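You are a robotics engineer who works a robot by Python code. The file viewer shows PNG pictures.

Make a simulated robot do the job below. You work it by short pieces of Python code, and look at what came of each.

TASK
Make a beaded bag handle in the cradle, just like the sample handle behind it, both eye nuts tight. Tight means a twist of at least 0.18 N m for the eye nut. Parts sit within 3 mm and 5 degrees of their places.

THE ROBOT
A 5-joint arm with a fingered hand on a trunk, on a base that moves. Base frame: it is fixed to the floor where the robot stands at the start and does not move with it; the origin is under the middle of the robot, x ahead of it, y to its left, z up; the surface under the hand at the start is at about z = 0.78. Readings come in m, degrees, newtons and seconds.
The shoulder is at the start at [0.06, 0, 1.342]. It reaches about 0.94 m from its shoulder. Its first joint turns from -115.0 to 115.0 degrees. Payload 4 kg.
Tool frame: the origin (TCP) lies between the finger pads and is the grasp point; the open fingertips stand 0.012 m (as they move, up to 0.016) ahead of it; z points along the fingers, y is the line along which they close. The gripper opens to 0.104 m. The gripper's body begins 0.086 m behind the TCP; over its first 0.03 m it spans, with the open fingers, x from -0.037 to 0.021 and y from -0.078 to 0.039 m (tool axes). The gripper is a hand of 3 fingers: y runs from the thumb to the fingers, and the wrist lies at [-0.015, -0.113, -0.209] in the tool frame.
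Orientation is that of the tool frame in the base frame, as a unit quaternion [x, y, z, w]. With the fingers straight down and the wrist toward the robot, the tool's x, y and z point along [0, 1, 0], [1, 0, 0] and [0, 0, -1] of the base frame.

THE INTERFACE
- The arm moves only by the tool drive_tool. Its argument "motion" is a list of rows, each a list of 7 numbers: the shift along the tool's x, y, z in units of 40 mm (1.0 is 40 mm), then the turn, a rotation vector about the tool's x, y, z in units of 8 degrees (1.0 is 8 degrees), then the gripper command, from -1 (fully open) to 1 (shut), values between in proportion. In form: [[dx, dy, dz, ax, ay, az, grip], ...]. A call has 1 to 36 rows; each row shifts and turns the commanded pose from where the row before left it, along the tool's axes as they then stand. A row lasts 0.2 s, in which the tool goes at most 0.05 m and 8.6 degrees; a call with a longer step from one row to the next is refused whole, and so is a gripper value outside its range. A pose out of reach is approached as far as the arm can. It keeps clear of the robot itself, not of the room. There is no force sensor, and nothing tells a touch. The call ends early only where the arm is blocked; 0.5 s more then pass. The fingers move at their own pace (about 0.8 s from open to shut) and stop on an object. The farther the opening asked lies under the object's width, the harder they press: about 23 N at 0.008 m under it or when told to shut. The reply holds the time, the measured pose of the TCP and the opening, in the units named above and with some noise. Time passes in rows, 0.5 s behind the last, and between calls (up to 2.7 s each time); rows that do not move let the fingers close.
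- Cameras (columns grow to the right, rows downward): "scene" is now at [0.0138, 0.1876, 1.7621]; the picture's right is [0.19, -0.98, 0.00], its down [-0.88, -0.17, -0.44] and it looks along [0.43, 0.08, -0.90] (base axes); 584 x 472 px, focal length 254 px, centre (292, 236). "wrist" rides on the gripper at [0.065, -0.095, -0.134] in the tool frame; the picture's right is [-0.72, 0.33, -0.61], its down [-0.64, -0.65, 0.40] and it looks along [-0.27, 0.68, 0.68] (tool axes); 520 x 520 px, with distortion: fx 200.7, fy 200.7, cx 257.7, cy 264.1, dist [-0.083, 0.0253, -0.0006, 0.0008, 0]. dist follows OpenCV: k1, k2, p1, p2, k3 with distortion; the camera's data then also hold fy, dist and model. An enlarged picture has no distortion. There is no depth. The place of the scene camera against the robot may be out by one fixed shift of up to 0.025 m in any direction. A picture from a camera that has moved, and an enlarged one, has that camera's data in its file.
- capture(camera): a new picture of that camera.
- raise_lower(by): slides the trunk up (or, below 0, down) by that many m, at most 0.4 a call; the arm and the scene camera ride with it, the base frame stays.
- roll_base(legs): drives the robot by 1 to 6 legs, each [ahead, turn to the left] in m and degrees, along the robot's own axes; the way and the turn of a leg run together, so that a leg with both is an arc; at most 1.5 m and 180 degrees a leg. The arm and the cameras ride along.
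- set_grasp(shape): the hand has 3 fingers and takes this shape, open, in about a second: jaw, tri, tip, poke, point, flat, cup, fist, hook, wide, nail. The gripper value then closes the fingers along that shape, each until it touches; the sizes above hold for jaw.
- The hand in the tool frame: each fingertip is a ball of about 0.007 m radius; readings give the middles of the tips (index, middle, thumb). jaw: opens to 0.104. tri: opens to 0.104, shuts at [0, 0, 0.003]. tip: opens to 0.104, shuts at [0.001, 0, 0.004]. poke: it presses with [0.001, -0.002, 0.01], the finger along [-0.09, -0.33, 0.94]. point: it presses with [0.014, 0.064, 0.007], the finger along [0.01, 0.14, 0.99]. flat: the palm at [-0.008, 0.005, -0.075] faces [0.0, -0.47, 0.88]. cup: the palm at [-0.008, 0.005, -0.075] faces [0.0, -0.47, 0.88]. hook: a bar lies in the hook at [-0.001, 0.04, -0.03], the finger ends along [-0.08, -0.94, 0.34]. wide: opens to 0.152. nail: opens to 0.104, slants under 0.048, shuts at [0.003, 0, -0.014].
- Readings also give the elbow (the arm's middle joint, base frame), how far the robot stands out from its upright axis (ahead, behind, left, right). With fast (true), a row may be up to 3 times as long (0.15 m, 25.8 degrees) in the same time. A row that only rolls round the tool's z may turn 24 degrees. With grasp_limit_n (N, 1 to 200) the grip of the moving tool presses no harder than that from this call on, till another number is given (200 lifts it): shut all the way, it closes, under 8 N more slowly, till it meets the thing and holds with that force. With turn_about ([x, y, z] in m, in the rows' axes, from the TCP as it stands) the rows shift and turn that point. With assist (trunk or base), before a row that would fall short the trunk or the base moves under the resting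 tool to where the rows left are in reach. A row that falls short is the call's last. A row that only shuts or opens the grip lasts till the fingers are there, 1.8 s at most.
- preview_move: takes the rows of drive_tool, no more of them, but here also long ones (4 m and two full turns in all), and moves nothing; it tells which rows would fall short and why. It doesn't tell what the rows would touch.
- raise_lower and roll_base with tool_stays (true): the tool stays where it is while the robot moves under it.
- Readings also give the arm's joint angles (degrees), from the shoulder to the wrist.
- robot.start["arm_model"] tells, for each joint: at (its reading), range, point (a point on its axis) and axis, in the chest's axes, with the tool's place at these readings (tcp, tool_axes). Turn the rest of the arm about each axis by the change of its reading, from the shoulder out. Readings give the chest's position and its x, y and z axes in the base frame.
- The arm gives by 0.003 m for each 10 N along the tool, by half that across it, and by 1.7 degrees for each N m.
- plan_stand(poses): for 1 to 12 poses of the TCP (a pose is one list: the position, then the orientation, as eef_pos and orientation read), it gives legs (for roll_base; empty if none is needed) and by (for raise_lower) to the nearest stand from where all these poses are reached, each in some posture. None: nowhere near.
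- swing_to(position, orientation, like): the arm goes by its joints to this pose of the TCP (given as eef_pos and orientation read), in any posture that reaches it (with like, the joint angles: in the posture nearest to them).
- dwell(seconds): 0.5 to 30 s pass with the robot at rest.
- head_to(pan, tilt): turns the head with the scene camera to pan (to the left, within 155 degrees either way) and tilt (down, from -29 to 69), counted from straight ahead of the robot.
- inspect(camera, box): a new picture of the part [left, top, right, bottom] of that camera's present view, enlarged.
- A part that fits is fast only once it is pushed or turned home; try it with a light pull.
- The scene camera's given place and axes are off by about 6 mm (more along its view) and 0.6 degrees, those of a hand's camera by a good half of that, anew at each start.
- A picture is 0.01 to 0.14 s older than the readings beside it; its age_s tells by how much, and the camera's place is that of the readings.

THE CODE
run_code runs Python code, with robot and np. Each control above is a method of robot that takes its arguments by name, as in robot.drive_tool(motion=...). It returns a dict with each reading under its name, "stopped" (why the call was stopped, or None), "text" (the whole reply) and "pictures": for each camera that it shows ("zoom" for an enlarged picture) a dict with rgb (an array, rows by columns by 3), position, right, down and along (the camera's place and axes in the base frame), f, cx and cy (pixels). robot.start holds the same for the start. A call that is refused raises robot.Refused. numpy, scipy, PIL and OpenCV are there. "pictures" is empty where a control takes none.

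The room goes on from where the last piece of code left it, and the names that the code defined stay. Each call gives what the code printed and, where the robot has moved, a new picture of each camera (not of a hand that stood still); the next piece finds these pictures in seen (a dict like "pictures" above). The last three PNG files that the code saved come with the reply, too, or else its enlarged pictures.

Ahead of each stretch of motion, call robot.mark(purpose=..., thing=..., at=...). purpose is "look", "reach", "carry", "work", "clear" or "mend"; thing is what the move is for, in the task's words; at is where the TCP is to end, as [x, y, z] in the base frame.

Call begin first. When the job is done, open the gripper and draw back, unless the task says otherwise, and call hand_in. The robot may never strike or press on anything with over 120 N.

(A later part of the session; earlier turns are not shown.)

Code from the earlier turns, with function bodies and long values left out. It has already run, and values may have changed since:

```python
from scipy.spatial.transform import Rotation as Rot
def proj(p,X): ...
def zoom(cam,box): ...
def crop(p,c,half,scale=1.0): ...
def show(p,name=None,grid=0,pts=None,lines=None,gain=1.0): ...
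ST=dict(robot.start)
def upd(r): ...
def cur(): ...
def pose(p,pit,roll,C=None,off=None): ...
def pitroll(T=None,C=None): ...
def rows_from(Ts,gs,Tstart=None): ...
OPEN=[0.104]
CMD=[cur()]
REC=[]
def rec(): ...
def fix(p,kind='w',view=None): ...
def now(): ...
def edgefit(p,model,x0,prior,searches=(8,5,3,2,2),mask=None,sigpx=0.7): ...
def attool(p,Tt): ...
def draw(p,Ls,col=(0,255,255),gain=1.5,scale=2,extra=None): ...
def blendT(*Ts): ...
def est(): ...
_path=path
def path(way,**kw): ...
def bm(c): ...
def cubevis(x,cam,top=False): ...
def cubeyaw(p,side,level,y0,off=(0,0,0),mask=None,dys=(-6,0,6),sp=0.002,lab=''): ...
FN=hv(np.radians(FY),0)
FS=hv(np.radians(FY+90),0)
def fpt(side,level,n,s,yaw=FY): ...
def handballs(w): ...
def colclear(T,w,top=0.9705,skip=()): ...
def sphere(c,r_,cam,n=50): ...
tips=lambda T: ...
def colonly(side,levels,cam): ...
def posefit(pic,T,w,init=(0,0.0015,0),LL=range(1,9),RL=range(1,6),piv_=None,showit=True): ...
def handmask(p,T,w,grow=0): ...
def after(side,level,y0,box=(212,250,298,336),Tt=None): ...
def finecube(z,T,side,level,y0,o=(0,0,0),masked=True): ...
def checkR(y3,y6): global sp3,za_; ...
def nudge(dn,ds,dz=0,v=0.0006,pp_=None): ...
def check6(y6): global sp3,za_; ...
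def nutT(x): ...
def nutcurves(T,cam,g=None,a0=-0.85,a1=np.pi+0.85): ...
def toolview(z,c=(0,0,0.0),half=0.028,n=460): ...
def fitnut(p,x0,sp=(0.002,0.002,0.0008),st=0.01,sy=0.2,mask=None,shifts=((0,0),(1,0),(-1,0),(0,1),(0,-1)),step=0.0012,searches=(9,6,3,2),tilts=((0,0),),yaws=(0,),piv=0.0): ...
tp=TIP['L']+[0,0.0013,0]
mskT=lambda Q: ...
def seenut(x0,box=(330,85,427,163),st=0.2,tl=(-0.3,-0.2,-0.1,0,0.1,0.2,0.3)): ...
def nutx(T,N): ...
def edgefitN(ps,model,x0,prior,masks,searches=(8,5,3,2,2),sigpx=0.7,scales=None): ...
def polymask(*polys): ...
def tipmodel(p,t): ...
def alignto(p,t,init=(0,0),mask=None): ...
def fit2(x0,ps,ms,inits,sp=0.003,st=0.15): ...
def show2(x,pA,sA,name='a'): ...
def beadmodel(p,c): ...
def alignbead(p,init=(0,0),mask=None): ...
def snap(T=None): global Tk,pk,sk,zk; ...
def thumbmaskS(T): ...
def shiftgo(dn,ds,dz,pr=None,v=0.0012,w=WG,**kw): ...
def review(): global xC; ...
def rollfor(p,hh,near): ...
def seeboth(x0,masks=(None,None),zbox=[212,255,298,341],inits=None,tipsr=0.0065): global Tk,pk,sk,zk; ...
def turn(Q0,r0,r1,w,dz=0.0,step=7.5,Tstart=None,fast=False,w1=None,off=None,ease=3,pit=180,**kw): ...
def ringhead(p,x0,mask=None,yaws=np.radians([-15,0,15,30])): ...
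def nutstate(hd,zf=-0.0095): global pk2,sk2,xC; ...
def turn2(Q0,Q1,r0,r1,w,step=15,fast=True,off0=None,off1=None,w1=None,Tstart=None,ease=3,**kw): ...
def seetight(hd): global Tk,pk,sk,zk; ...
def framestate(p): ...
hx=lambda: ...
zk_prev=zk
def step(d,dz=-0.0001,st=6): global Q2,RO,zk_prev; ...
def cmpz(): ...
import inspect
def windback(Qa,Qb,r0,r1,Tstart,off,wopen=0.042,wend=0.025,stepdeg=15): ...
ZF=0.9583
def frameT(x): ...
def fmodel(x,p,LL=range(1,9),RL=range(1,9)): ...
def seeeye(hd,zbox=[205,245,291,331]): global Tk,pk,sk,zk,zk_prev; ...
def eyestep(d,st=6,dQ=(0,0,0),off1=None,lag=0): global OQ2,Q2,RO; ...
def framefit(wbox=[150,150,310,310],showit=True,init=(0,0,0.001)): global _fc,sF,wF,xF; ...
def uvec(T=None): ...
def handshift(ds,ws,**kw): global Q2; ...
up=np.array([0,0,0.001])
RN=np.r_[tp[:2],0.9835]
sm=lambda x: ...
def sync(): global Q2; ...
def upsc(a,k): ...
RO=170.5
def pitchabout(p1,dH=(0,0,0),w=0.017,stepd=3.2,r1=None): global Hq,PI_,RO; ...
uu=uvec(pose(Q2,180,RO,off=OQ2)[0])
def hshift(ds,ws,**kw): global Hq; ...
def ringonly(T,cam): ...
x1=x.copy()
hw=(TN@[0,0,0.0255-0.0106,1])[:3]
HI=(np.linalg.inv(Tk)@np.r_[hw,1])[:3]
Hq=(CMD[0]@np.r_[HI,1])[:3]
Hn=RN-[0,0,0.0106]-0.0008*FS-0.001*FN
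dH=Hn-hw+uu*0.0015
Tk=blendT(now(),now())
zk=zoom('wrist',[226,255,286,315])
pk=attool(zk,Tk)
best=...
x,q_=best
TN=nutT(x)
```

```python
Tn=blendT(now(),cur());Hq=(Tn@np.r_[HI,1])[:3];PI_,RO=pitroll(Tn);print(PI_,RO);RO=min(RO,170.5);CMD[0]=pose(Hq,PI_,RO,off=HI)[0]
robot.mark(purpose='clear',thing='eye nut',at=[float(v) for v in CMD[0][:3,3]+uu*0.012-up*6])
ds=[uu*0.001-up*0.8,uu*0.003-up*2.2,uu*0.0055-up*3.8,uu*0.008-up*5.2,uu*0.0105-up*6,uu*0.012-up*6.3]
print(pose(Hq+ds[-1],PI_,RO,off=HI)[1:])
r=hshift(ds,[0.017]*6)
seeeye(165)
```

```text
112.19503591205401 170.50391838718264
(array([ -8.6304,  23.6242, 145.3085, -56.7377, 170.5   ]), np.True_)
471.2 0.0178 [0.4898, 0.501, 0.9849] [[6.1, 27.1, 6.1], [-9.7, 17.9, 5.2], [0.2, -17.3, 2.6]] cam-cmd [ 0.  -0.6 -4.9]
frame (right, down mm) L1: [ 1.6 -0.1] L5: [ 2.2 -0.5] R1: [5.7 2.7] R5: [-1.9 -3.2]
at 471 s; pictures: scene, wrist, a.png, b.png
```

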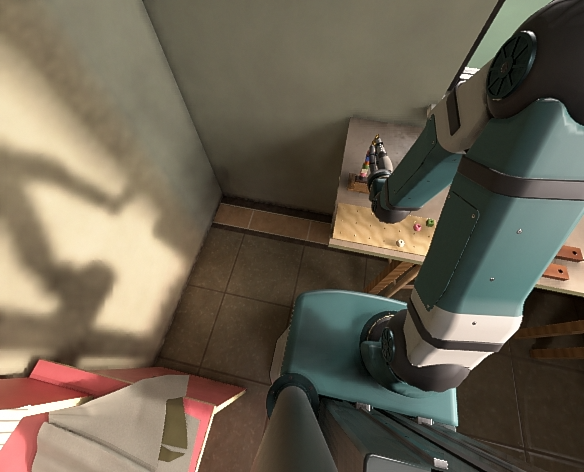

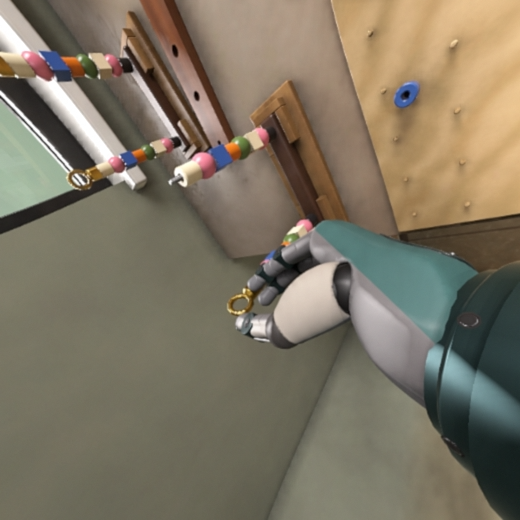

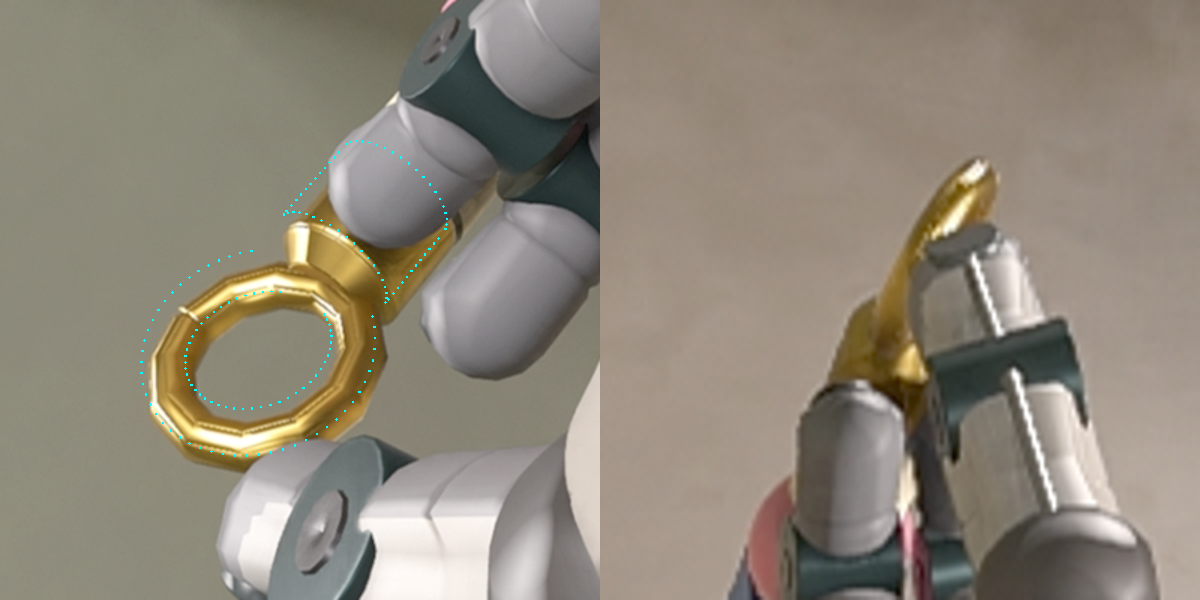

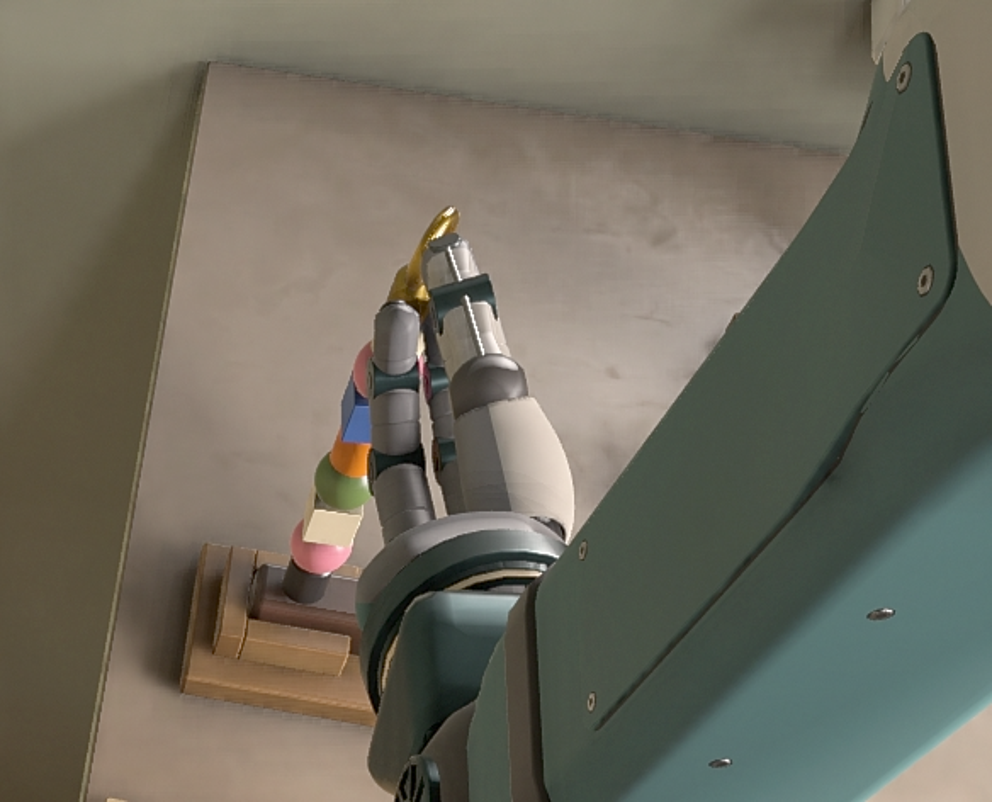

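```python
def forkgeo(x0,h,th,tilt=37,y0=0.0,rf=6.8,rt=6.3,verbose=True):
    """coordinates: lateral x, u (toward fingers), v (up), origin ring centre; grip point (tool x0,y0,3.5) lies h above the ring centre; th: lag"""
    c,s_=np.cos(np.radians(tilt)),np.sin(np.radians(tilt));ey=np.array([0,c,-s_]);ez=np.array([0,-s_,-c]);ex=np.array([1.,0,0])
    a=np.linspace(0,2*np.pi,240);t=np.radians(th);Wc=np.c_[10.4*np.cos(a)*np.cos(t),-10.4*np.cos(a)*np.sin(t),10.4*np.sin(a)]
    b=np.linspace(0,2*np.pi,72);Col=np.c_[7.7*np.cos(b),7.7*np.sin(b),np.full(72,-12.5)]
    P=np.vstack([Wc,Col]);rad=np.r_[np.full(240,2.4),np.zeros(72)];out={}
    rot=np.radians(37-tilt);R2=lambda d:np.array([0,d[0]*np.cos(rot)-d[1]*np.sin(rot),d[0]*np.sin(rot)+d[1]*np.cos(rot)])
    for nm,x,sg,back,L,r_ in(('idx',6.3,1,R2((0.995,0.1)),15,rf),('mid',-11.3,1,R2((0.995,0.1)),15,rf),('thb',0,-1,R2((0.17,0.985)),25,rt)):
        out[nm]=None
        for y in np.arange(30,-2,-0.1):
            C=ex*(x-x0)+ey*(sg*y-y0)+[0,0,h];k=np.clip((P-C)@back,0,L);A=C+k[:,None]*back;d=np.linalg.norm(P-A,axis=1)-rad-r_;i=d.argmin()
            if d[i]<0:
                nrm=(P[i]-A[i]);nrm/=np.linalg.norm(nrm);cd=-sg*ey;pt=P[i]-nrm*rad[i];tq=-(pt[0]*nrm[1]-pt[1]*nrm[0])*-1
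                out[nm]=dict(y=y,ang=np.degrees(np.arccos(nrm@cd)),pt=pt,n=nrm,collar=i>=240,lev=(pt[0]*nrm[1]-pt[1]*nrm[0])/(nrm@cd),lev0=pt[0]*cd[1]);break
    if verbose: print(f'x0 {x0} h {h} lag {th}:',' | '.join(f"{k} none" if o is None else f"{k} y{o['y']:.1f} {'COL' if o['collar'] else ''} ang{o['ang']:.0f} n{o['n'].round(2)} pt{o['pt'].round(0)} lev{o['lev']:.1f}/{o['lev0']:.1f}" for k,o in out.items()))
    return out
for x0_,h_ in((-5.6,0),(-5.6,2),(-5.6,-2),(-3,0)):
    for th in(0,15,30,45,60): forkgeo(x0_,h_,th)
    print()
for th in(0,15,30,45,60): forkgeo(-5.6,0,th,tilt=0)
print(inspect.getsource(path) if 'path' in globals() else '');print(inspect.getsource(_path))
```

```text
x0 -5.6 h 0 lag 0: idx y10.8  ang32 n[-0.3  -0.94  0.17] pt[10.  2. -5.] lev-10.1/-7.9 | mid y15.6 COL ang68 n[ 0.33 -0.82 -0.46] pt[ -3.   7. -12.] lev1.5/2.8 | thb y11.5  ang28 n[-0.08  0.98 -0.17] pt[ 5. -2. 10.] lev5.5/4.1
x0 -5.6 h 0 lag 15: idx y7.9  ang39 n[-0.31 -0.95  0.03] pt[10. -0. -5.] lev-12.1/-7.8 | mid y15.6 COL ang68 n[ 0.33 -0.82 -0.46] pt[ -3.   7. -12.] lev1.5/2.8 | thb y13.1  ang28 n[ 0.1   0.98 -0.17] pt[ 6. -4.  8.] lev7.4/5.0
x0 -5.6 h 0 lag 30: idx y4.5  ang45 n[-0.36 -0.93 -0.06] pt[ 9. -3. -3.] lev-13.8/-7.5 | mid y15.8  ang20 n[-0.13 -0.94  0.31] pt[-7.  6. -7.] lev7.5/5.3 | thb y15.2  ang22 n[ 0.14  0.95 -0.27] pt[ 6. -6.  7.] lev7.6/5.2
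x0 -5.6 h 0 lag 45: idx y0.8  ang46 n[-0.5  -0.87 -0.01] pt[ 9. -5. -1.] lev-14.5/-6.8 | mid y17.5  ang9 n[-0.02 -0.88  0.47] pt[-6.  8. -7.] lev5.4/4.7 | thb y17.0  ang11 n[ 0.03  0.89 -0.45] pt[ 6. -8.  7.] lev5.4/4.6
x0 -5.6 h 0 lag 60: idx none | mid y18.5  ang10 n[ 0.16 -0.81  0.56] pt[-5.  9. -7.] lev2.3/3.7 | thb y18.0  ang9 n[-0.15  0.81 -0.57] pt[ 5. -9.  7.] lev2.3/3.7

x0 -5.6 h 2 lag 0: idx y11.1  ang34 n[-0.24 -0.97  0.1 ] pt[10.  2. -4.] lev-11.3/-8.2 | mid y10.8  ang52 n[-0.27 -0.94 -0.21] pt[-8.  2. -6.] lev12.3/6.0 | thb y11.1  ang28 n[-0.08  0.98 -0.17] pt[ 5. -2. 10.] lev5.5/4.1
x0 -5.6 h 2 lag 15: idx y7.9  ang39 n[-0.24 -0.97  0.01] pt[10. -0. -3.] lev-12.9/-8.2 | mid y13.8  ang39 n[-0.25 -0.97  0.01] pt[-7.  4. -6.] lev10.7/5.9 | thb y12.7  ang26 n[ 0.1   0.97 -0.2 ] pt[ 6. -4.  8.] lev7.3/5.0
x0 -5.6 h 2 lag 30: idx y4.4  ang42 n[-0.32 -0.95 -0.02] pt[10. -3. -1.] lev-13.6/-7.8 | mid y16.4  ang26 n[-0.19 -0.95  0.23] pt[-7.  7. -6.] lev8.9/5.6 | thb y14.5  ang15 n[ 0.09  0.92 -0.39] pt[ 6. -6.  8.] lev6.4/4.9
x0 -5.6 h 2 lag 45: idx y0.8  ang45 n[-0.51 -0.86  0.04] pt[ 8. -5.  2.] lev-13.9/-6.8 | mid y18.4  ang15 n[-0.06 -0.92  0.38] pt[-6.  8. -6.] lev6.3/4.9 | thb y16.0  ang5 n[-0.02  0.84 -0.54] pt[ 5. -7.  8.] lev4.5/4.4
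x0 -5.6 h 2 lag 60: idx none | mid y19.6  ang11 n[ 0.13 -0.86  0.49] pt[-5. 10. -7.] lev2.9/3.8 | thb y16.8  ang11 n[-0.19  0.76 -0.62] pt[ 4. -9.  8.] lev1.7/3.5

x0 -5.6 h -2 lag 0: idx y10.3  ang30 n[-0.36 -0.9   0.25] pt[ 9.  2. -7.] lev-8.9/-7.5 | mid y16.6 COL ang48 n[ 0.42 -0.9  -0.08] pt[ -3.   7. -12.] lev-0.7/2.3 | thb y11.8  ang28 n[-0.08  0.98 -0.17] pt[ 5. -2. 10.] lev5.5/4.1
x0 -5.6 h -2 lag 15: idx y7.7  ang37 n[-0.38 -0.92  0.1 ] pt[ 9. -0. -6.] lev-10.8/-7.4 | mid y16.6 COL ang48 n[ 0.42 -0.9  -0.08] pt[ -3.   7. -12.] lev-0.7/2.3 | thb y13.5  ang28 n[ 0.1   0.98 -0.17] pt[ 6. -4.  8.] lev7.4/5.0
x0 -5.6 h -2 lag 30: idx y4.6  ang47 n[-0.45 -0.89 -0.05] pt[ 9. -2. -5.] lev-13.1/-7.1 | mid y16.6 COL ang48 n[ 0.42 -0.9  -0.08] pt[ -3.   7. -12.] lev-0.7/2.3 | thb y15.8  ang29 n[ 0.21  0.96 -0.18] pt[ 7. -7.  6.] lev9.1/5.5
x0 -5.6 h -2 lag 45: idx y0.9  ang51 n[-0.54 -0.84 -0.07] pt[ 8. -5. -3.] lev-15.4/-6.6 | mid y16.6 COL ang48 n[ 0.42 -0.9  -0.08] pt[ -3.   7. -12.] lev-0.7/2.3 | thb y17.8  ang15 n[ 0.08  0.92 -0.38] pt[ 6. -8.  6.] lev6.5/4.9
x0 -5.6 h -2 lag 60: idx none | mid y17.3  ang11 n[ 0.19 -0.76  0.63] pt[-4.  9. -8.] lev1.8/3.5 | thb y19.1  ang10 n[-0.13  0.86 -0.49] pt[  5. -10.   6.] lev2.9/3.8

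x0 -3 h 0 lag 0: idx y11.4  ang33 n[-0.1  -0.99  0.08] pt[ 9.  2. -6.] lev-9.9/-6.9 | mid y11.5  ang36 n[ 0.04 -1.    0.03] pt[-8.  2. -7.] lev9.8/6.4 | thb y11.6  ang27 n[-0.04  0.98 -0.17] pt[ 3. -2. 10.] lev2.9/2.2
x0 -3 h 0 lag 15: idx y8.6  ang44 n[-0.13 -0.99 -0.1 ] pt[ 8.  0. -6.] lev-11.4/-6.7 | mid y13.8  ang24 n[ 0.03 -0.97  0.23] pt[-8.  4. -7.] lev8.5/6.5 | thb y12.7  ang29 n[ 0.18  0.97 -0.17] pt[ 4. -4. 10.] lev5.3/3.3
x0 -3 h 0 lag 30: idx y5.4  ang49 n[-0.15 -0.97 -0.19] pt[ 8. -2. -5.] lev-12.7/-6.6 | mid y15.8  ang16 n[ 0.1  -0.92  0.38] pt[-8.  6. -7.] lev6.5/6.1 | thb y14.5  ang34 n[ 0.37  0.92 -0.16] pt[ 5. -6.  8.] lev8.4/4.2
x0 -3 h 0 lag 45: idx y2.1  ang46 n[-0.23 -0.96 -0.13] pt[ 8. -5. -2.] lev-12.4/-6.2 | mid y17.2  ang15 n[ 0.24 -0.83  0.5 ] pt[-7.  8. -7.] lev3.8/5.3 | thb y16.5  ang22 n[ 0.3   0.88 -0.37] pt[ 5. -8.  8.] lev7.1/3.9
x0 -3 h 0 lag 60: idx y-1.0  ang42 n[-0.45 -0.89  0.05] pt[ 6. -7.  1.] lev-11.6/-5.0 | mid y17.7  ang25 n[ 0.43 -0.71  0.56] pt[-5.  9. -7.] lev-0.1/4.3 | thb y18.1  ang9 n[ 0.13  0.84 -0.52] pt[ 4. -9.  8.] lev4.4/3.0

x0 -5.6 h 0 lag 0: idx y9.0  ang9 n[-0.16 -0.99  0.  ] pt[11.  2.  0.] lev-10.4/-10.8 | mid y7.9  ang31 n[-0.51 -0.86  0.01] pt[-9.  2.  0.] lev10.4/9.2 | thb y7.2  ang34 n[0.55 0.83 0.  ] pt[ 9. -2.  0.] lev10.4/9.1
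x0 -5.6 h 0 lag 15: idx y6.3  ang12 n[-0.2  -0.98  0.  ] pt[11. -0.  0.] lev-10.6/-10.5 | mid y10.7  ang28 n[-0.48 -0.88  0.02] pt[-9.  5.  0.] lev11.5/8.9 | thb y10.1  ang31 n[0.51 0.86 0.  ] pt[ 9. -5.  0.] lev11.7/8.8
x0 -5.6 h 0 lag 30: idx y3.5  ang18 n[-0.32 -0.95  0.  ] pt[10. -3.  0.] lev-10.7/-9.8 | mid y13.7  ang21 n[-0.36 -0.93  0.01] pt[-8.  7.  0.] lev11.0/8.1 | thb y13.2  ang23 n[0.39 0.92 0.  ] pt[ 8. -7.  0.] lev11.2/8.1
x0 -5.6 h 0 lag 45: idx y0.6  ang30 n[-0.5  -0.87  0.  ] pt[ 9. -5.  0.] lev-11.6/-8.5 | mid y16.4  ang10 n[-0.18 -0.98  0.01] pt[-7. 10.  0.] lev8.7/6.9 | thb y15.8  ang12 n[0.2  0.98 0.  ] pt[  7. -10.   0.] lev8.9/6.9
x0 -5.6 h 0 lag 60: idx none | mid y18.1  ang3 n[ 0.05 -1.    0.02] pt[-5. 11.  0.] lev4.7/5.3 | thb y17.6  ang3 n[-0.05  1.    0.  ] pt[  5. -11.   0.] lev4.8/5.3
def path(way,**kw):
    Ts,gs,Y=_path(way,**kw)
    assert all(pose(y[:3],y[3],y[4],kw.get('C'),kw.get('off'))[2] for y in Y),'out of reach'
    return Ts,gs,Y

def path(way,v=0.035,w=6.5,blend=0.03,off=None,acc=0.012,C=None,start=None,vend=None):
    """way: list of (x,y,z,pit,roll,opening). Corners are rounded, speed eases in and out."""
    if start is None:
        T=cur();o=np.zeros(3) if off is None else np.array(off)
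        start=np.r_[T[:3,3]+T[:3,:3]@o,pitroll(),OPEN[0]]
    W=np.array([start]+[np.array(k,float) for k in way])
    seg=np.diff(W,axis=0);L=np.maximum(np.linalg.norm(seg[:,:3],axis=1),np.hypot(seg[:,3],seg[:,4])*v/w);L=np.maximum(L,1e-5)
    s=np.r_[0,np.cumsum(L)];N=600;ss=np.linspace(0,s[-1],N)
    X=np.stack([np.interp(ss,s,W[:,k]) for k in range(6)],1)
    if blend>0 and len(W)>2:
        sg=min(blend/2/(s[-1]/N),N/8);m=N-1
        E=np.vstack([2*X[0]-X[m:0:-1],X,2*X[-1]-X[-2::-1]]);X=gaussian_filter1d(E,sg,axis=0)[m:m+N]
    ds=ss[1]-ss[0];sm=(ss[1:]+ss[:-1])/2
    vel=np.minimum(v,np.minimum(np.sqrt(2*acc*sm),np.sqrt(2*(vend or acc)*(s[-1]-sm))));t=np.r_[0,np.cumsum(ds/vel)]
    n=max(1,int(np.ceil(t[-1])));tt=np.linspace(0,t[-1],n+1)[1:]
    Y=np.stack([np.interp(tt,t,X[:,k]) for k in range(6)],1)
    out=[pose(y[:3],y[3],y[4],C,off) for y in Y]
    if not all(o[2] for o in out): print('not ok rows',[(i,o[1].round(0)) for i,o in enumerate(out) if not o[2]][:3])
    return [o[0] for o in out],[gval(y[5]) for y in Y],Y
at 471 s; pictures: none, as the robot has not moved
```

```python
def handpts(w):
    y=7.2+w*500;P=[]
    for x in(6.3,-11.3):
        for dy,dz in((0,0),(6.5,-5.5),(13,-11),(20,-19),(26.8,-27.6),(30,-50),(33,-81)): P.append((x,y+dy*(1 if dy<25 else 0.9),3.8+dz))
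    for k in(0,10,20,30): P.append((0,-y-0.6-0.45*k,3-0.89*k))
    return np.array(P)*1e-3
def nutpts(foot,hd):
    a=np.linspace(0,2*np.pi,24);T=nutT(np.r_[foot,0,0,np.radians(hd)]);P=[np.c_[0.0106*np.cos(a),0*a,0.0255+0.0106*np.sin(a)]]+[np.c_[0.006*np.cos(a),0.006*np.sin(a),0*a+z] for z in(0.01,0.005,0,-0.01,-0.02,-0.03)]
    return np.vstack(P)@T[:3,:3].T+T[:3,3]
def clr(Ts,ws,pts):
    return np.array([np.linalg.norm((handpts(w)@T[:3,:3].T+T[:3,3])[:,None]-pts[None],axis=2).min()-0.0094 for T,w in zip(Ts,ws)])
def flow(way,off,fast=True,run_=True,pts=None,**kw):
    Tn=blendT(now(),cur());st=np.r_[(Tn@np.r_[off,1])[:3],pitroll(Tn),OPEN[0]];Ts,gs,Y=path(way,start=st,off=off,**kw);Ta=pose(st[:3],st[3],st[4],off=off)[0]
    rows=rows_from(Ts,gs,Ta);print(len(rows),'rows',robot.preview_move(motion=rows[:36])['text'][:50],np.abs(rows).max(0).round(2))
    if pts is not None: print('clear mm',(clr(Ts,Y[:,5],pts)*1e3).round(0))
    if not run_: return
    assert len(rows)<=36;r=upd(robot.drive_tool(motion=rows,fast=fast));CMD[0]=Ts[-1];OPEN[0]=Y[-1,5];Tk=rec()
    print(r['t'],r['opening'],r['eef_pos'],r['joint angles'],(np.array(r['fingertips'])*1e3).round(1).tolist(),'cam-cmd',((Tk[:3,3]-Ts[-1][:3,3])*1e3).round(1));return r
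OQ2=np.array([-0.0056,0,0.0035]);RN=np.r_[tp[:2]-0.0008*FS[:2]-0.0005*FN[:2],0.9835];Qf=RN+up*2
RO=rollfor(Qf,165-12-90,-37);print(RO)
Qs=(now()@np.r_[OQ2,1])[:3]
way=[(*(Qs+uu*0.004+up*22),120,170,0.02),(*(RN+uu*0.014+up*52),146,140,0.034),(*(RN+up*50),176,20,0.034),(*(RN+up*30),180,RO+4,0.03),(*(Qf+up*6),180,RO,0.027)]
flow(way,OQ2,run_=False,pts=nutpts(RN-up*25.5,165),v=0.022,w=14,blend=0.02,acc=0.006,vend=0.004)
```

```text
-39.80514420857712
22 rows every row is in reach
fingertips at the last pose, [0.19 0.29 0.18 1.06 1.35 1.49 0.66]
clear mm [ 8.  7.  9. 11. 16. 20. 22. 23. 24. 24. 24. 24. 23. 22. 19. 15. 12.  9.  7.  6.  6.  5.]
at 471 s; pictures: scene, wrist
```

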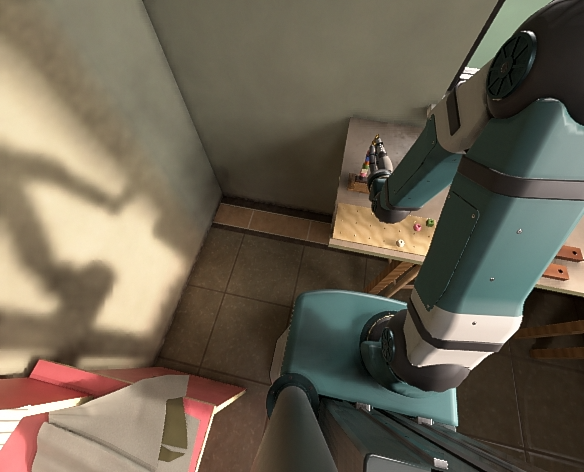

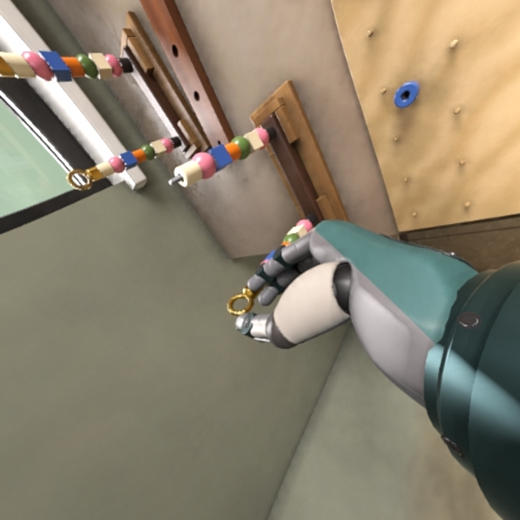

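```python
way=[(*(Qs+uu*0.006+up*22),120,170,0.02),(*(RN+uu*0.016+up*55),146,140,0.036),(*(RN+up*54),177,20,0.036),(*(RN+up*24),180,RO,0.032)]
robot.mark(purpose='reach',thing='eye nut',at=[float(v) for v in pose(Qf,180,RO,off=OQ2)[0][:3,3]])
r=flow(way,OQ2,pts=nutpts(RN-up*25.5,165),v=0.02,w=11.5,blend=0.02,acc=0.005,vend=0.004)
Q2=RN+up*24
def fitring(hd0,zbox=[205,245,291,331],hds=(-12,0,12),zf=None,showit=True,Tt=None):
    """place of the nut from the hand camera (height taken as known); returns ring centre and heading"""
    global Tk,zk,pk,TN
    zf=ZF if zf is None else zf
    Tk=blendT(now(),est()) if Tt is None else Tt;zk=zoom('wrist',zbox);pk=attool(zk,Tk);best=None
    for hd in hds:
        for a_ in(-0.002,0,0.002):
            for b_ in(-0.002,0,0.002):
                xi=np.r_[RN[:2]+(FN*a_+FS*b_)[:2],zf,0,0,np.radians(hd0+hd)]
                x,q_=edgefit(pk,lambda x:nutcurves(nutT(x),pk['position']),xi,lambda x:np.r_[(x[:2]-xi[:2])/0.004,(x[2]-xi[2])/0.0003,x[3:5]/0.004,(x[5]-xi[5])/0.4],searches=(10,6,4,2),sigpx=1.2)
                if best is None or q_>best[1]: best=(x,q_)
    x,q_=best;TN=nutT(x);rc=(TN@[0,0,0.0255,1])[:3];print('ring fit',round(q_,2),'off n,s,z',((rc-RN)@np.c_[FN,FS,[0,0,1]]*1e3).round(1),'heading',np.degrees(x[5]).round(1),'hand',round(hx(),1))
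    if showit: show(draw(pk,nutcurves(TN,pk['position']),extra=[sphere(t_,0.007,pk['position']) for t_ in tips(Tk)],scale=1.6,gain=1.5),'a')
    return rc,np.degrees(x[5])
ZF=0.958
rc_,hd_=fitring(165,zbox=[190,240,276,326])
sk=fix(zoom('scene',[335,110,432,203]),'s');framestate(sk);show(draw(sk,[],scale=1.7,gain=1.4),'b')
```

```text
25 rows every row is in reach
fingertips at the last pose, [0.16 0.26 0.13 0.89 1.11 1.22 0.66]
clear mm [ 8.  8. 10. 11. 14. 19. 24. 25. 26. 27. 27. 27. 27. 27. 26. 26. 25. 22. 17. 13. 10.  8.  8.  8.  8.]
476.7 0.0326 [0.5123, 0.5142, 1.0107] [-9.2, 35.0, 0.0, 77.0, 0.0, 67.8, -39.4] [[5.5, 23.2, 3.8], [-10.4, 24.2, 3.6], [-0.8, -23.2, 3.0]] cam-cmd [0.6 1.1 0.7]
ring fit 0.61 off n,s,z [-0.7  0.9  0. ] heading 168.5 hand 153.4
frame (right, down mm) L1: [1.5 0.3] L5: [1.7 0.7] R1: [1.1 0.9] R5: [0.8 0.8]
at 477 s; pictures: scene, wrist, a.png, b.png
```

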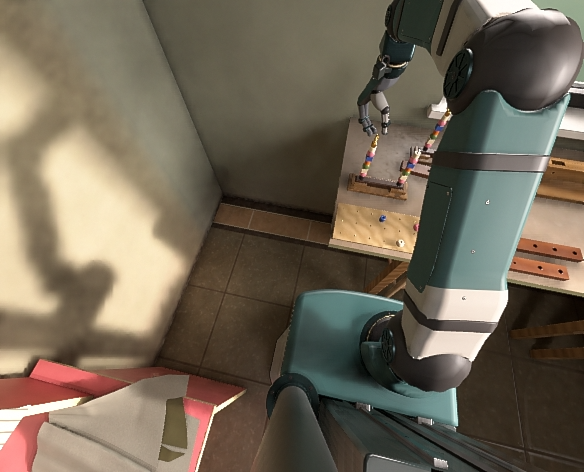

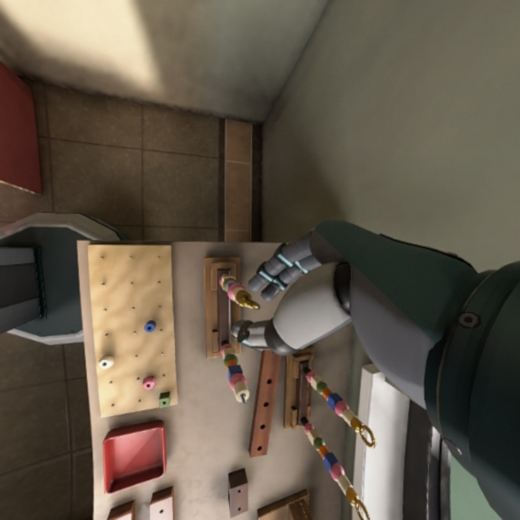

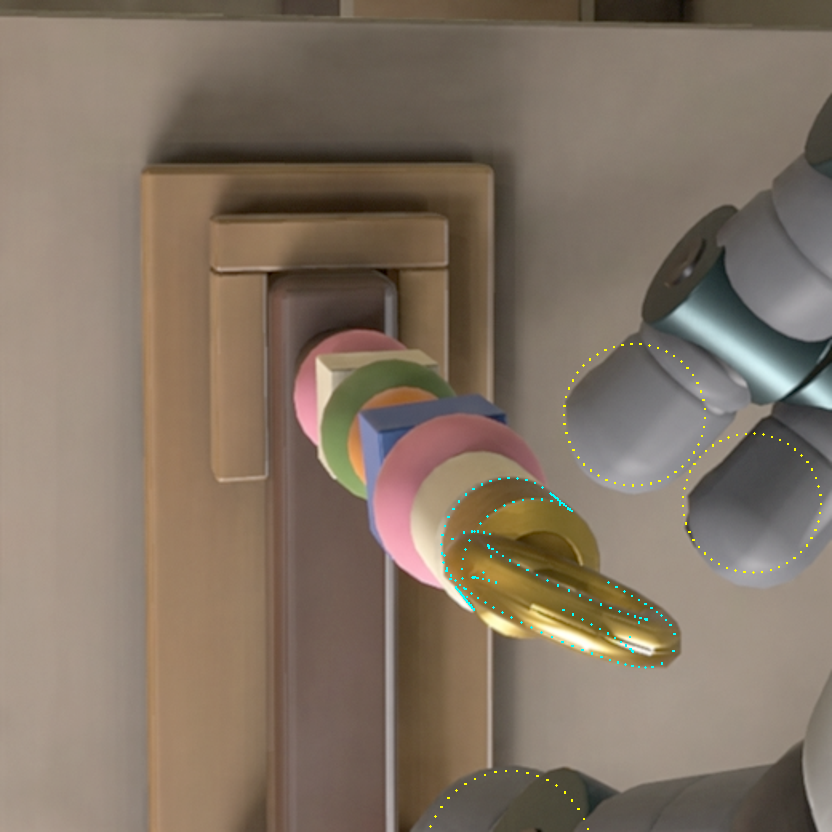

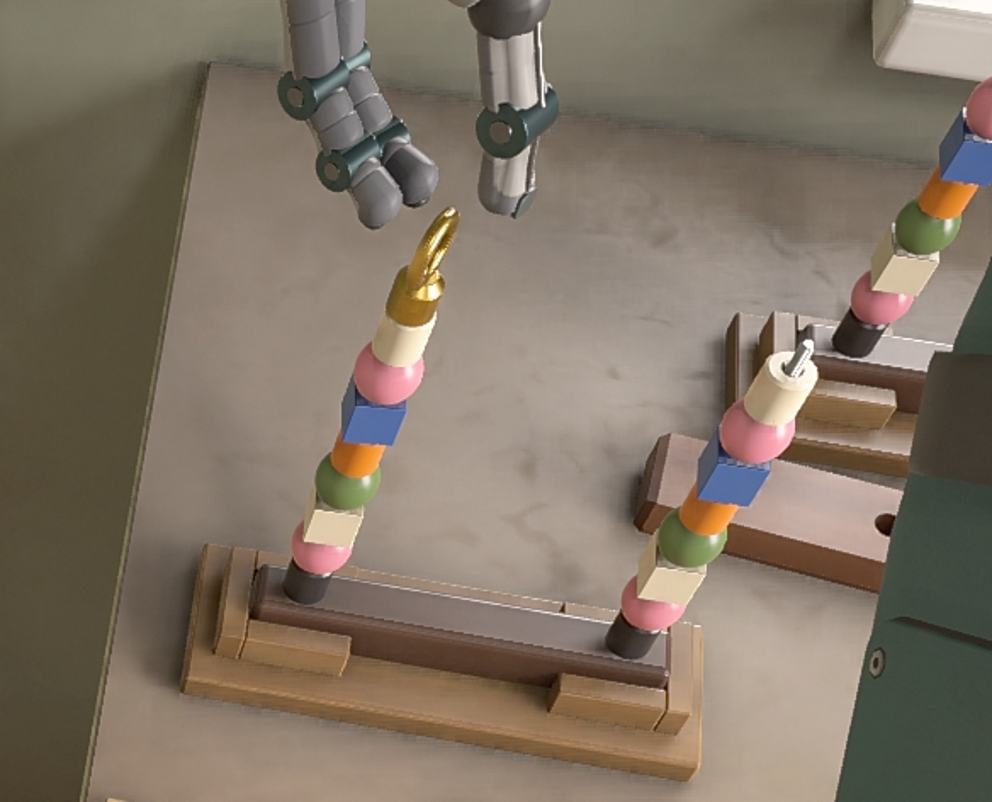

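```python
show(upsc(zoom('scene',[366,133,382,149])['rgb'],1.5),'a',gain=1.3)
show(upsc(zoom('wrist',[224,280,254,310])['rgb'],1.5),'b',gain=1.3)
for s_,l_ in(('L',3),('L',6),('R',3),('R',6)): print(s_,l_,cubeyaw(sk,s_,l_,14,sp=0.002))
```

```text
 L 3 fit 0.9 off [ 0.2 -1.5  0.5] yaw 16.1
L 3 (array([ 0.5169,  0.5084,  0.8695, -0.0011,  0.0002,  0.2809]), array([[[141, 126, 113],
        [141, 126, 113],
        [141, 126, 113],
        ...,
        [162, 146, 132],
        [162, 146, 132],
        [162, 146, 132]],

       [[141, 126, 113],
        [141, 126, 113],
        [141, 126, 113],
        ...,
        [161, 145, 132],
        [162, 146, 132],
        [161, 145, 132]],

       [[141, 126, 113],
        [141, 126, 113],
        [141, 126, 113],
        ...,
        [161, 145, 131],
        [161, 145, 131],
        [161, 145, 131]],

       ...,

       [[ 75,  64,  61],
        [ 75,  63,  61],
        [ 72,  62,  58],
        ...,
        [139, 126, 115],
        [140, 126, 115],
        [140, 127, 116]],

       [[ 78,  67,  63],
        [ 77,  67,  63],
        [ 76,  66,  62],
        ...,
        [139, 126, 115],
        [139, 126, 115],
        [140, 126, 116]],

       [[ 81,  71,  68],
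        [ 80,  70,  67],
        [ 79,  70,  67],
        ...,
        [139, 125, 114],
        [139, 126, 115],
        [140, 126, 115]]], shape=(299, 299, 3), dtype=uint8))
 L 6 fit 0.93 off [ 0.5 -1.5 -0.3] yaw 19.7
L 6 (array([ 0.5172,  0.5085,  0.9227, -0.0011, -0.0002,  0.3441]), array([[[144, 131, 118],
        [144, 131, 118],
        [144, 130, 118],
        ...,
        [157, 141, 128],
        [157, 141, 128],
        [157, 141, 128]],

       [[145, 131, 119],
        [145, 131, 119],
        [144, 130, 118],
        ...,
        [158, 142, 129],
        [158, 142, 129],
        [158, 142, 129]],

       [[145, 131, 119],
        [145, 131, 119],
        [145, 131, 119],
        ...,
        [158, 142, 129],
        [158, 142, 129],
        [159, 143, 129]],

       ...,

       [[146, 132, 119],
        [146, 132, 120],
        [147, 133, 120],
        ...,
        [166, 152, 139],
        [166, 152, 139],
        [166, 152, 139]],

       [[146, 132, 119],
        [146, 132, 119],
        [147, 133, 120],
        ...,
        [166, 152, 139],
        [166, 152, 138],
        [166, 152, 138]],

       [[146, 132, 119],
        [146, 132, 119],
        [147, 133, 120],
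        ...,
        [166, 152, 139],
        [166, 152, 138],
        [166, 152, 138]]], shape=(299, 299, 3), dtype=uint8))
 R 3 fit 0.95 off [-0.6 -0.7 -0.3] yaw 14.6
R 3 (array([ 0.5463,  0.3889,  0.8687, -0.0001, -0.0002,  0.2549]), array([[[121, 110, 102],
        [120, 109, 101],
        [120, 108, 100],
        ...,
        [247, 152,  63],
        [248, 155,  67],
        [248, 156,  69]],

       [[121, 110, 102],
        [121, 110, 101],
        [120, 109, 101],
        ...,
        [248, 154,  63],
        [248, 156,  67],
        [248, 157,  69]],

       [[122, 111, 102],
        [121, 110, 101],
        [120, 109, 101],
        ...,
        [248, 155,  63],
        [249, 157,  67],
        [249, 158,  68]],

       ...,

       [[ 28,  17,   8],
        [ 25,  12,   3],
        [ 28,  16,   6],
        ...,
        [179, 165, 149],
        [179, 165, 150],
        [179, 165, 150]],

       [[ 31,  19,  12],
        [ 30,  17,  10],
        [ 31,  19,  12],
        ...,
        [179, 165, 149],
        [179, 165, 149],
        [179, 165, 150]],

       [[ 34,  22,  16],
        [ 33,  21,  14],
        [ 35,  22,  16],
        ...,
        [179, 165, 149],
        [179, 165, 149],
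        [179, 165, 150]]], shape=(299, 299, 3), dtype=uint8))
 R 6 fit 0.94 off [-0.3 -0.8 -0.7] yaw 14.2
R 6 (array([ 0.5466,  0.3887,  0.9223, -0.0005,  0.0005,  0.2476]), array([[[161, 149, 139],
        [161, 149, 139],
        [161, 148, 139],
        ...,
        [254, 241, 212],
        [254, 241, 213],
        [254, 241, 214]],

       [[160, 148, 138],
        [161, 148, 139],
        [161, 148, 139],
        ...,
        [254, 241, 213],
        [254, 241, 214],
        [254, 242, 215]],

       [[160, 147, 137],
        [160, 148, 138],
        [160, 147, 138],
        ...,
        [254, 241, 213],
        [254, 242, 215],
        [254, 242, 216]],

       ...,

       [[ 77,  85,  45],
        [ 77,  84,  45],
        [ 77,  84,  45],
        ...,
        [195, 168, 158],
        [195, 168, 158],
        [194, 168, 157]],

       [[ 77,  85,  46],
        [ 78,  85,  46],
        [ 78,  85,  46],
        ...,
        [194, 167, 157],
        [194, 167, 157],
        [194, 167, 157]],

       [[ 78,  85,  46],
        [ 78,  85,  46],
        [ 78,  85,  46],
        ...,
        [194, 166, 157],
        [193, 166, 157],
        [193, 166, 156]]], shape=(299, 299, 3), dtype=uint8))
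at 477 s; pictures: a.png, b.png
```

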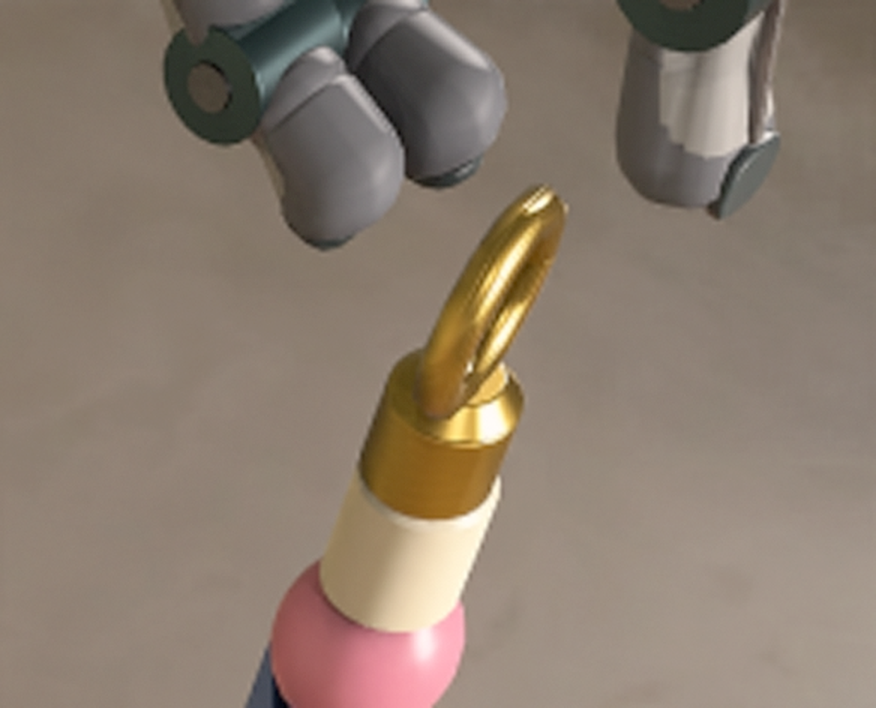

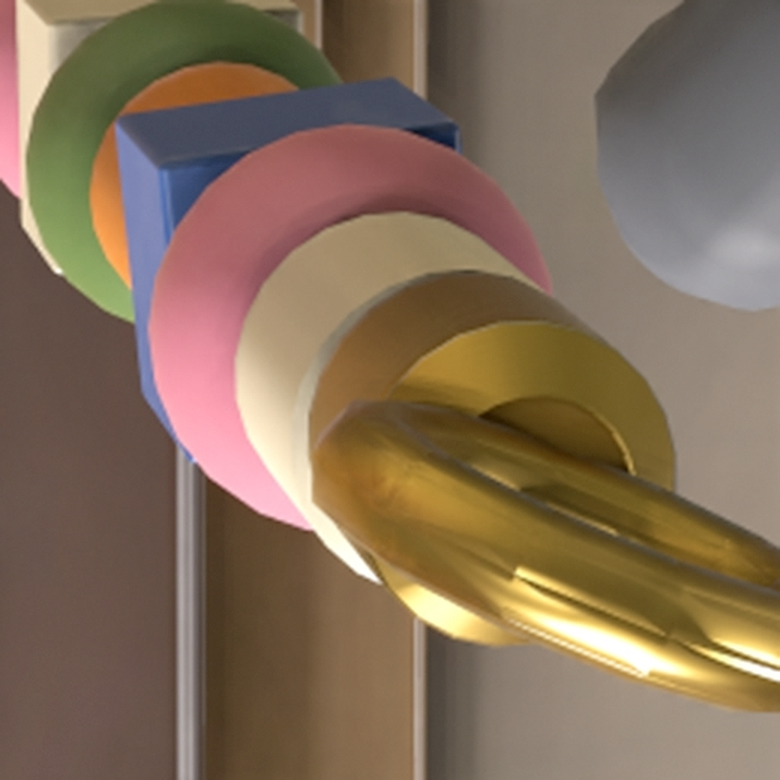

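```python
RN=RN-0.0007*FN+0.0003*FS;Qf=RN+up*1.7;dv=Qf-Q2
robot.mark(purpose='work',thing='eye nut',at=[float(v) for v in pose(Qf,180,RO,off=OQ2)[0][:3,3]])
r=handshift([dv*a for a in(0.12,0.35,0.6,0.82,0.95,1,1,1)],[0.03,0.027,0.027,0.024,0.024,0.018,0.013,0.009])
def seefork(hd,showb=False):
    global sk,zk_prev
    zk_prev=zk;rc,h_=fitring(hd,showit=False,hds=(-10,0,10));sk=fix(zoom('scene',[335,110,432,203]),'s');c=RN-up*7
    a=draw(crop(pk,proj(pk,c),200),nutcurves(TN,pk['position']),scale=1.5,gain=1.4);b=draw(crop(sk,proj(sk,c),75),[],scale=4,gain=1.5);show(np.hstack([a,b]),'a');framestate(sk)
    if showb: show(draw(sk,[],scale=1.7,gain=1.4),'b')
seefork(hx()+3)
```

```text
479.2 0.0153 [0.5114, 0.5159, 0.9885] [[5.3, 8.7, 0.6], [-10.8, 14.1, 3.0], [0.8, -11.2, 2.5]] cam-cmd [1.9 1.8 0.3]
ring fit 0.39 off n,s,z [2.4 1.8 0. ] heading 156.7 hand 153.4
frame (right, down mm) L1: [ 1.4 -0.5] L5: [ 1.1 -0.9] R1: [ 1.1 -0.2] R5: [ 0.1 -1.2]
at 479 s; pictures: scene, wrist, a.png
```

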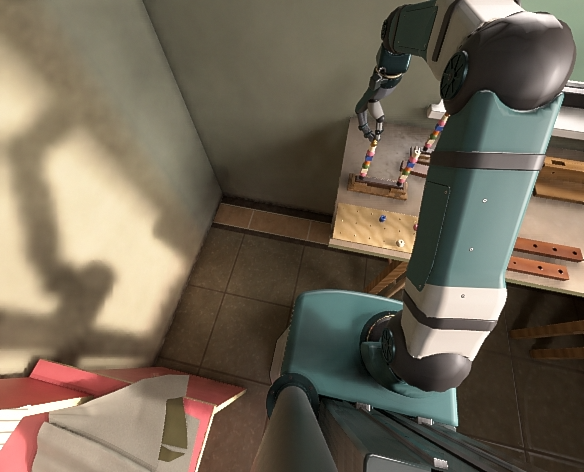

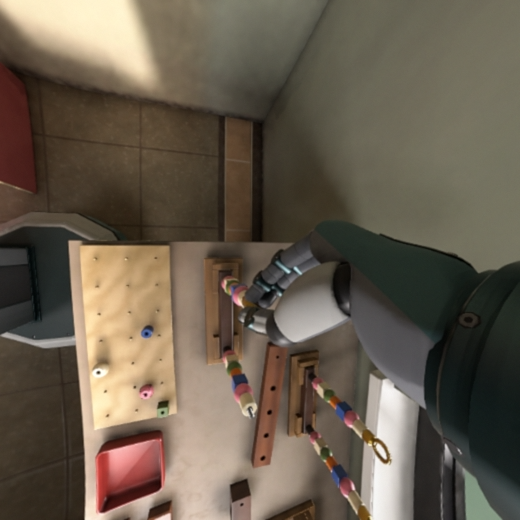

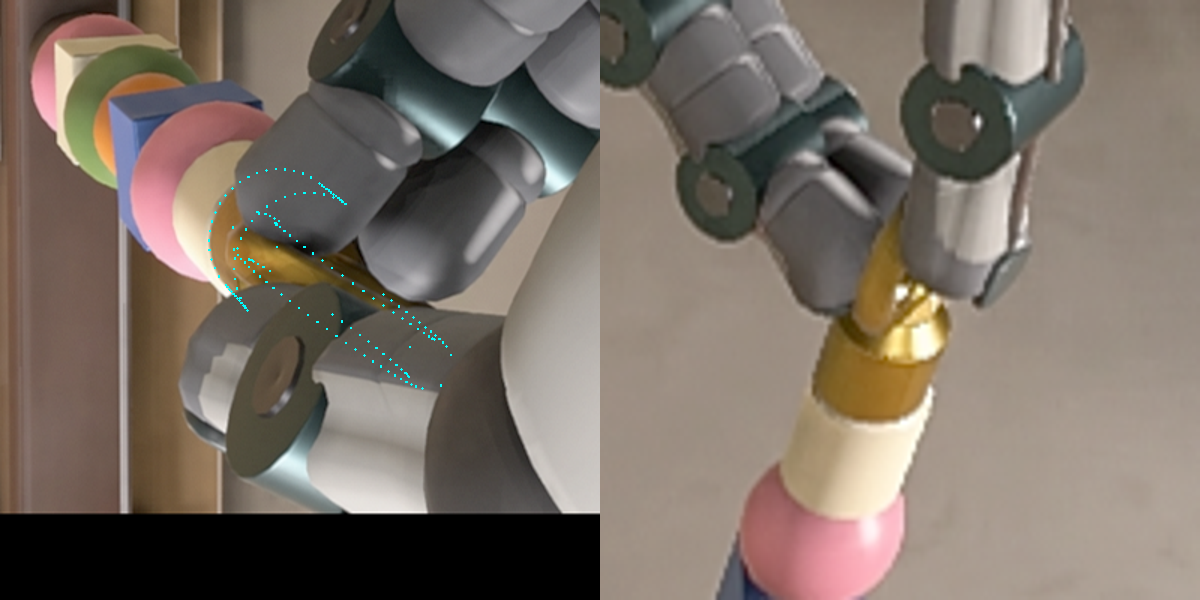

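```python
def forkstep(d,w=0.009,st=6,dQ=(0,0,0),lag=12,showb=False):
    global RO,Q2
    Qn=Q2+np.array(dQ,float)+[0,0,-0.0008*d/360];r=turn2(Q2,Qn,RO,RO+d,w,step=st,fast=False,off0=OQ2);RO+=d;Q2=Qn
    R_=REC[-1];tw=lambda T:np.degrees(Rot.from_matrix(T[:3,:3]@CMD[0][:3,:3].T).as_rotvec()).round(2)
    print('hand x heading',round(hx(),1),'roll cmd',round(RO,2),'cam twist',tw(R_['cam']),'eef twist',tw(R_['eef']),ST['joint angles']);seefork2(hx()+lag,showb);return r
def seefork2(hd,showb=False,zbox=[212,255,298,341]):
    global sk,zk_prev,zk,pk,Tk
    zk_prev=zk;Tk=blendT(now(),est());zk=zoom('wrist',zbox);pk=attool(zk,Tk);sk=fix(zoom('scene',SB2),'s');c=RN-up*7;TN=nutT(np.r_[RN-up*25.5,0,0,np.radians(hd)])
    a=draw(crop(pk,proj(pk,c),200),nutcurves(TN,pk['position']),scale=1.5,gain=1.4);b=draw(crop(sk,proj(sk,c),75),[],scale=4,gain=1.5);show(np.hstack([a,b]),'a');framestate(sk)
    if showb: show(draw(sk,[],scale=1.7,gain=1.4),'b')
SB2=[335,110,432,203]
r=forkstep(30,dQ=(-0.001,-0.0008,0),lag=16)
```

```text
t 481.3 8 rows; open 0.0113 roll -9.8 tips [[5.7, 8.1, 2.3], [-10.5, 13.5, 4.4], [0.5, -11.8, 4.0]] cam-cmd [2.6 1.4 1.6]
hand x heading 121.2 roll cmd -9.81 cam twist [ 0.16 -0.29  0.05] eef twist [ 0.15 -0.32  0.  ] [-7.2, 36.7, 0.0, 78.0, 0.0, 65.1, -9.8]
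frame (right, down mm) L1: [1.8 0.1] L5: [2.1 0.2] R1: [1.4 0.7] R5: [1.2 0.2]
at 481 s; pictures: scene, wrist, a.png
```

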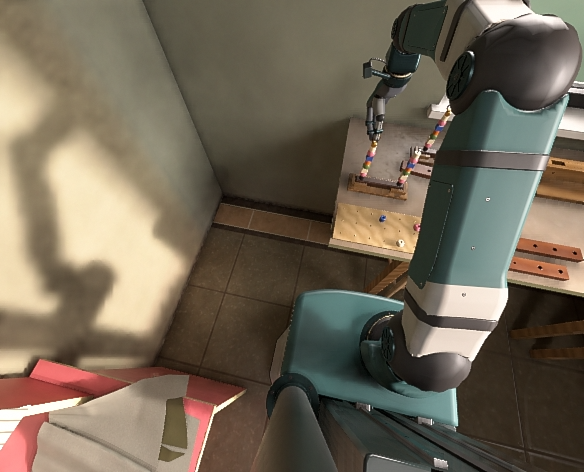

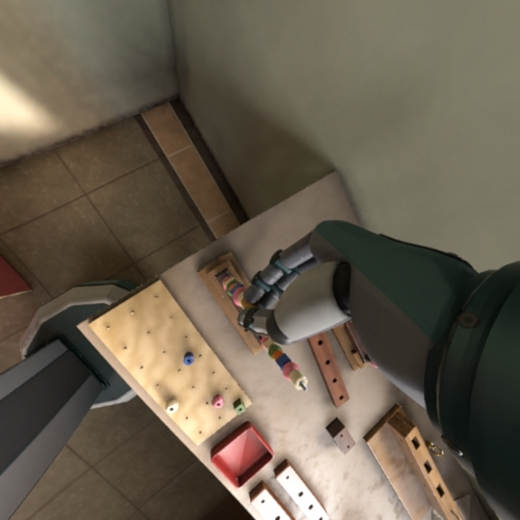

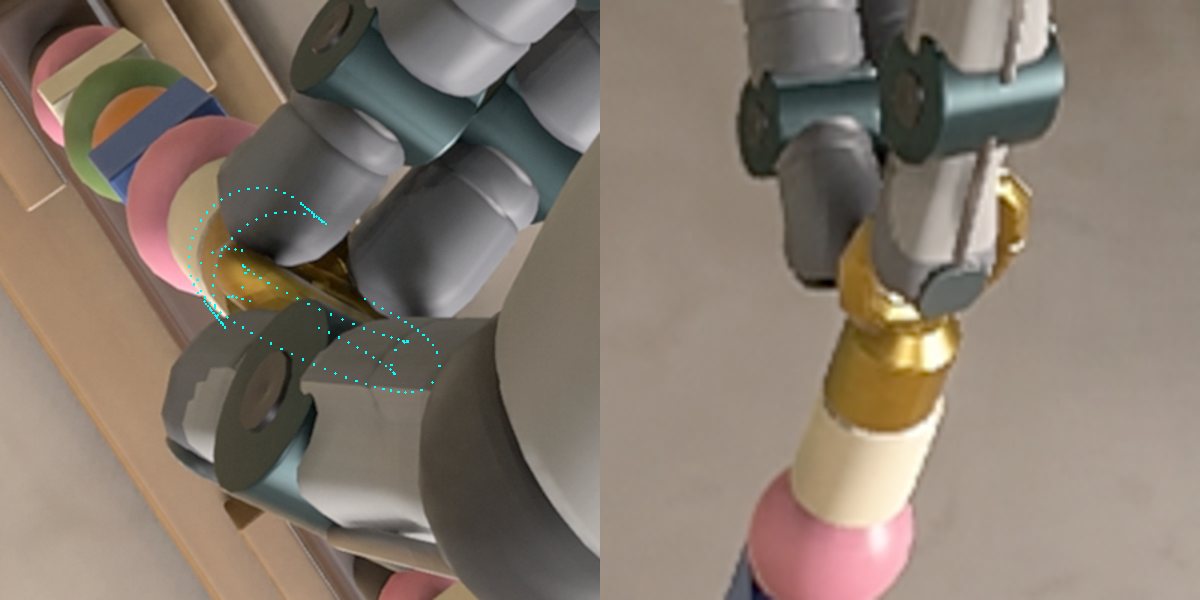

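```python
r=forkstep(35,lag=14)
```

```text
t 483.6 9 rows; open 0.0113 roll 25.4 tips [[4.8, 6.6, 1.6], [-10.8, 13.9, 3.9], [0.6, -12.7, 3.8]] cam-cmd [1.4 2.2 0.7]
hand x heading 83.9 roll cmd 25.19 cam twist [ 0.17 -0.43 -0.07] eef twist [ 0.11 -0.26  0.1 ] [-4.9, 35.0, 0.0, 80.9, 0.0, 63.8, 25.4]
frame (right, down mm) L1: [1.7 0.2] L5: [1.9 0.5] R1: [1.1 0.9] R5: [0.9 0.5]
at 484 s; pictures: scene, wrist, a.png
```

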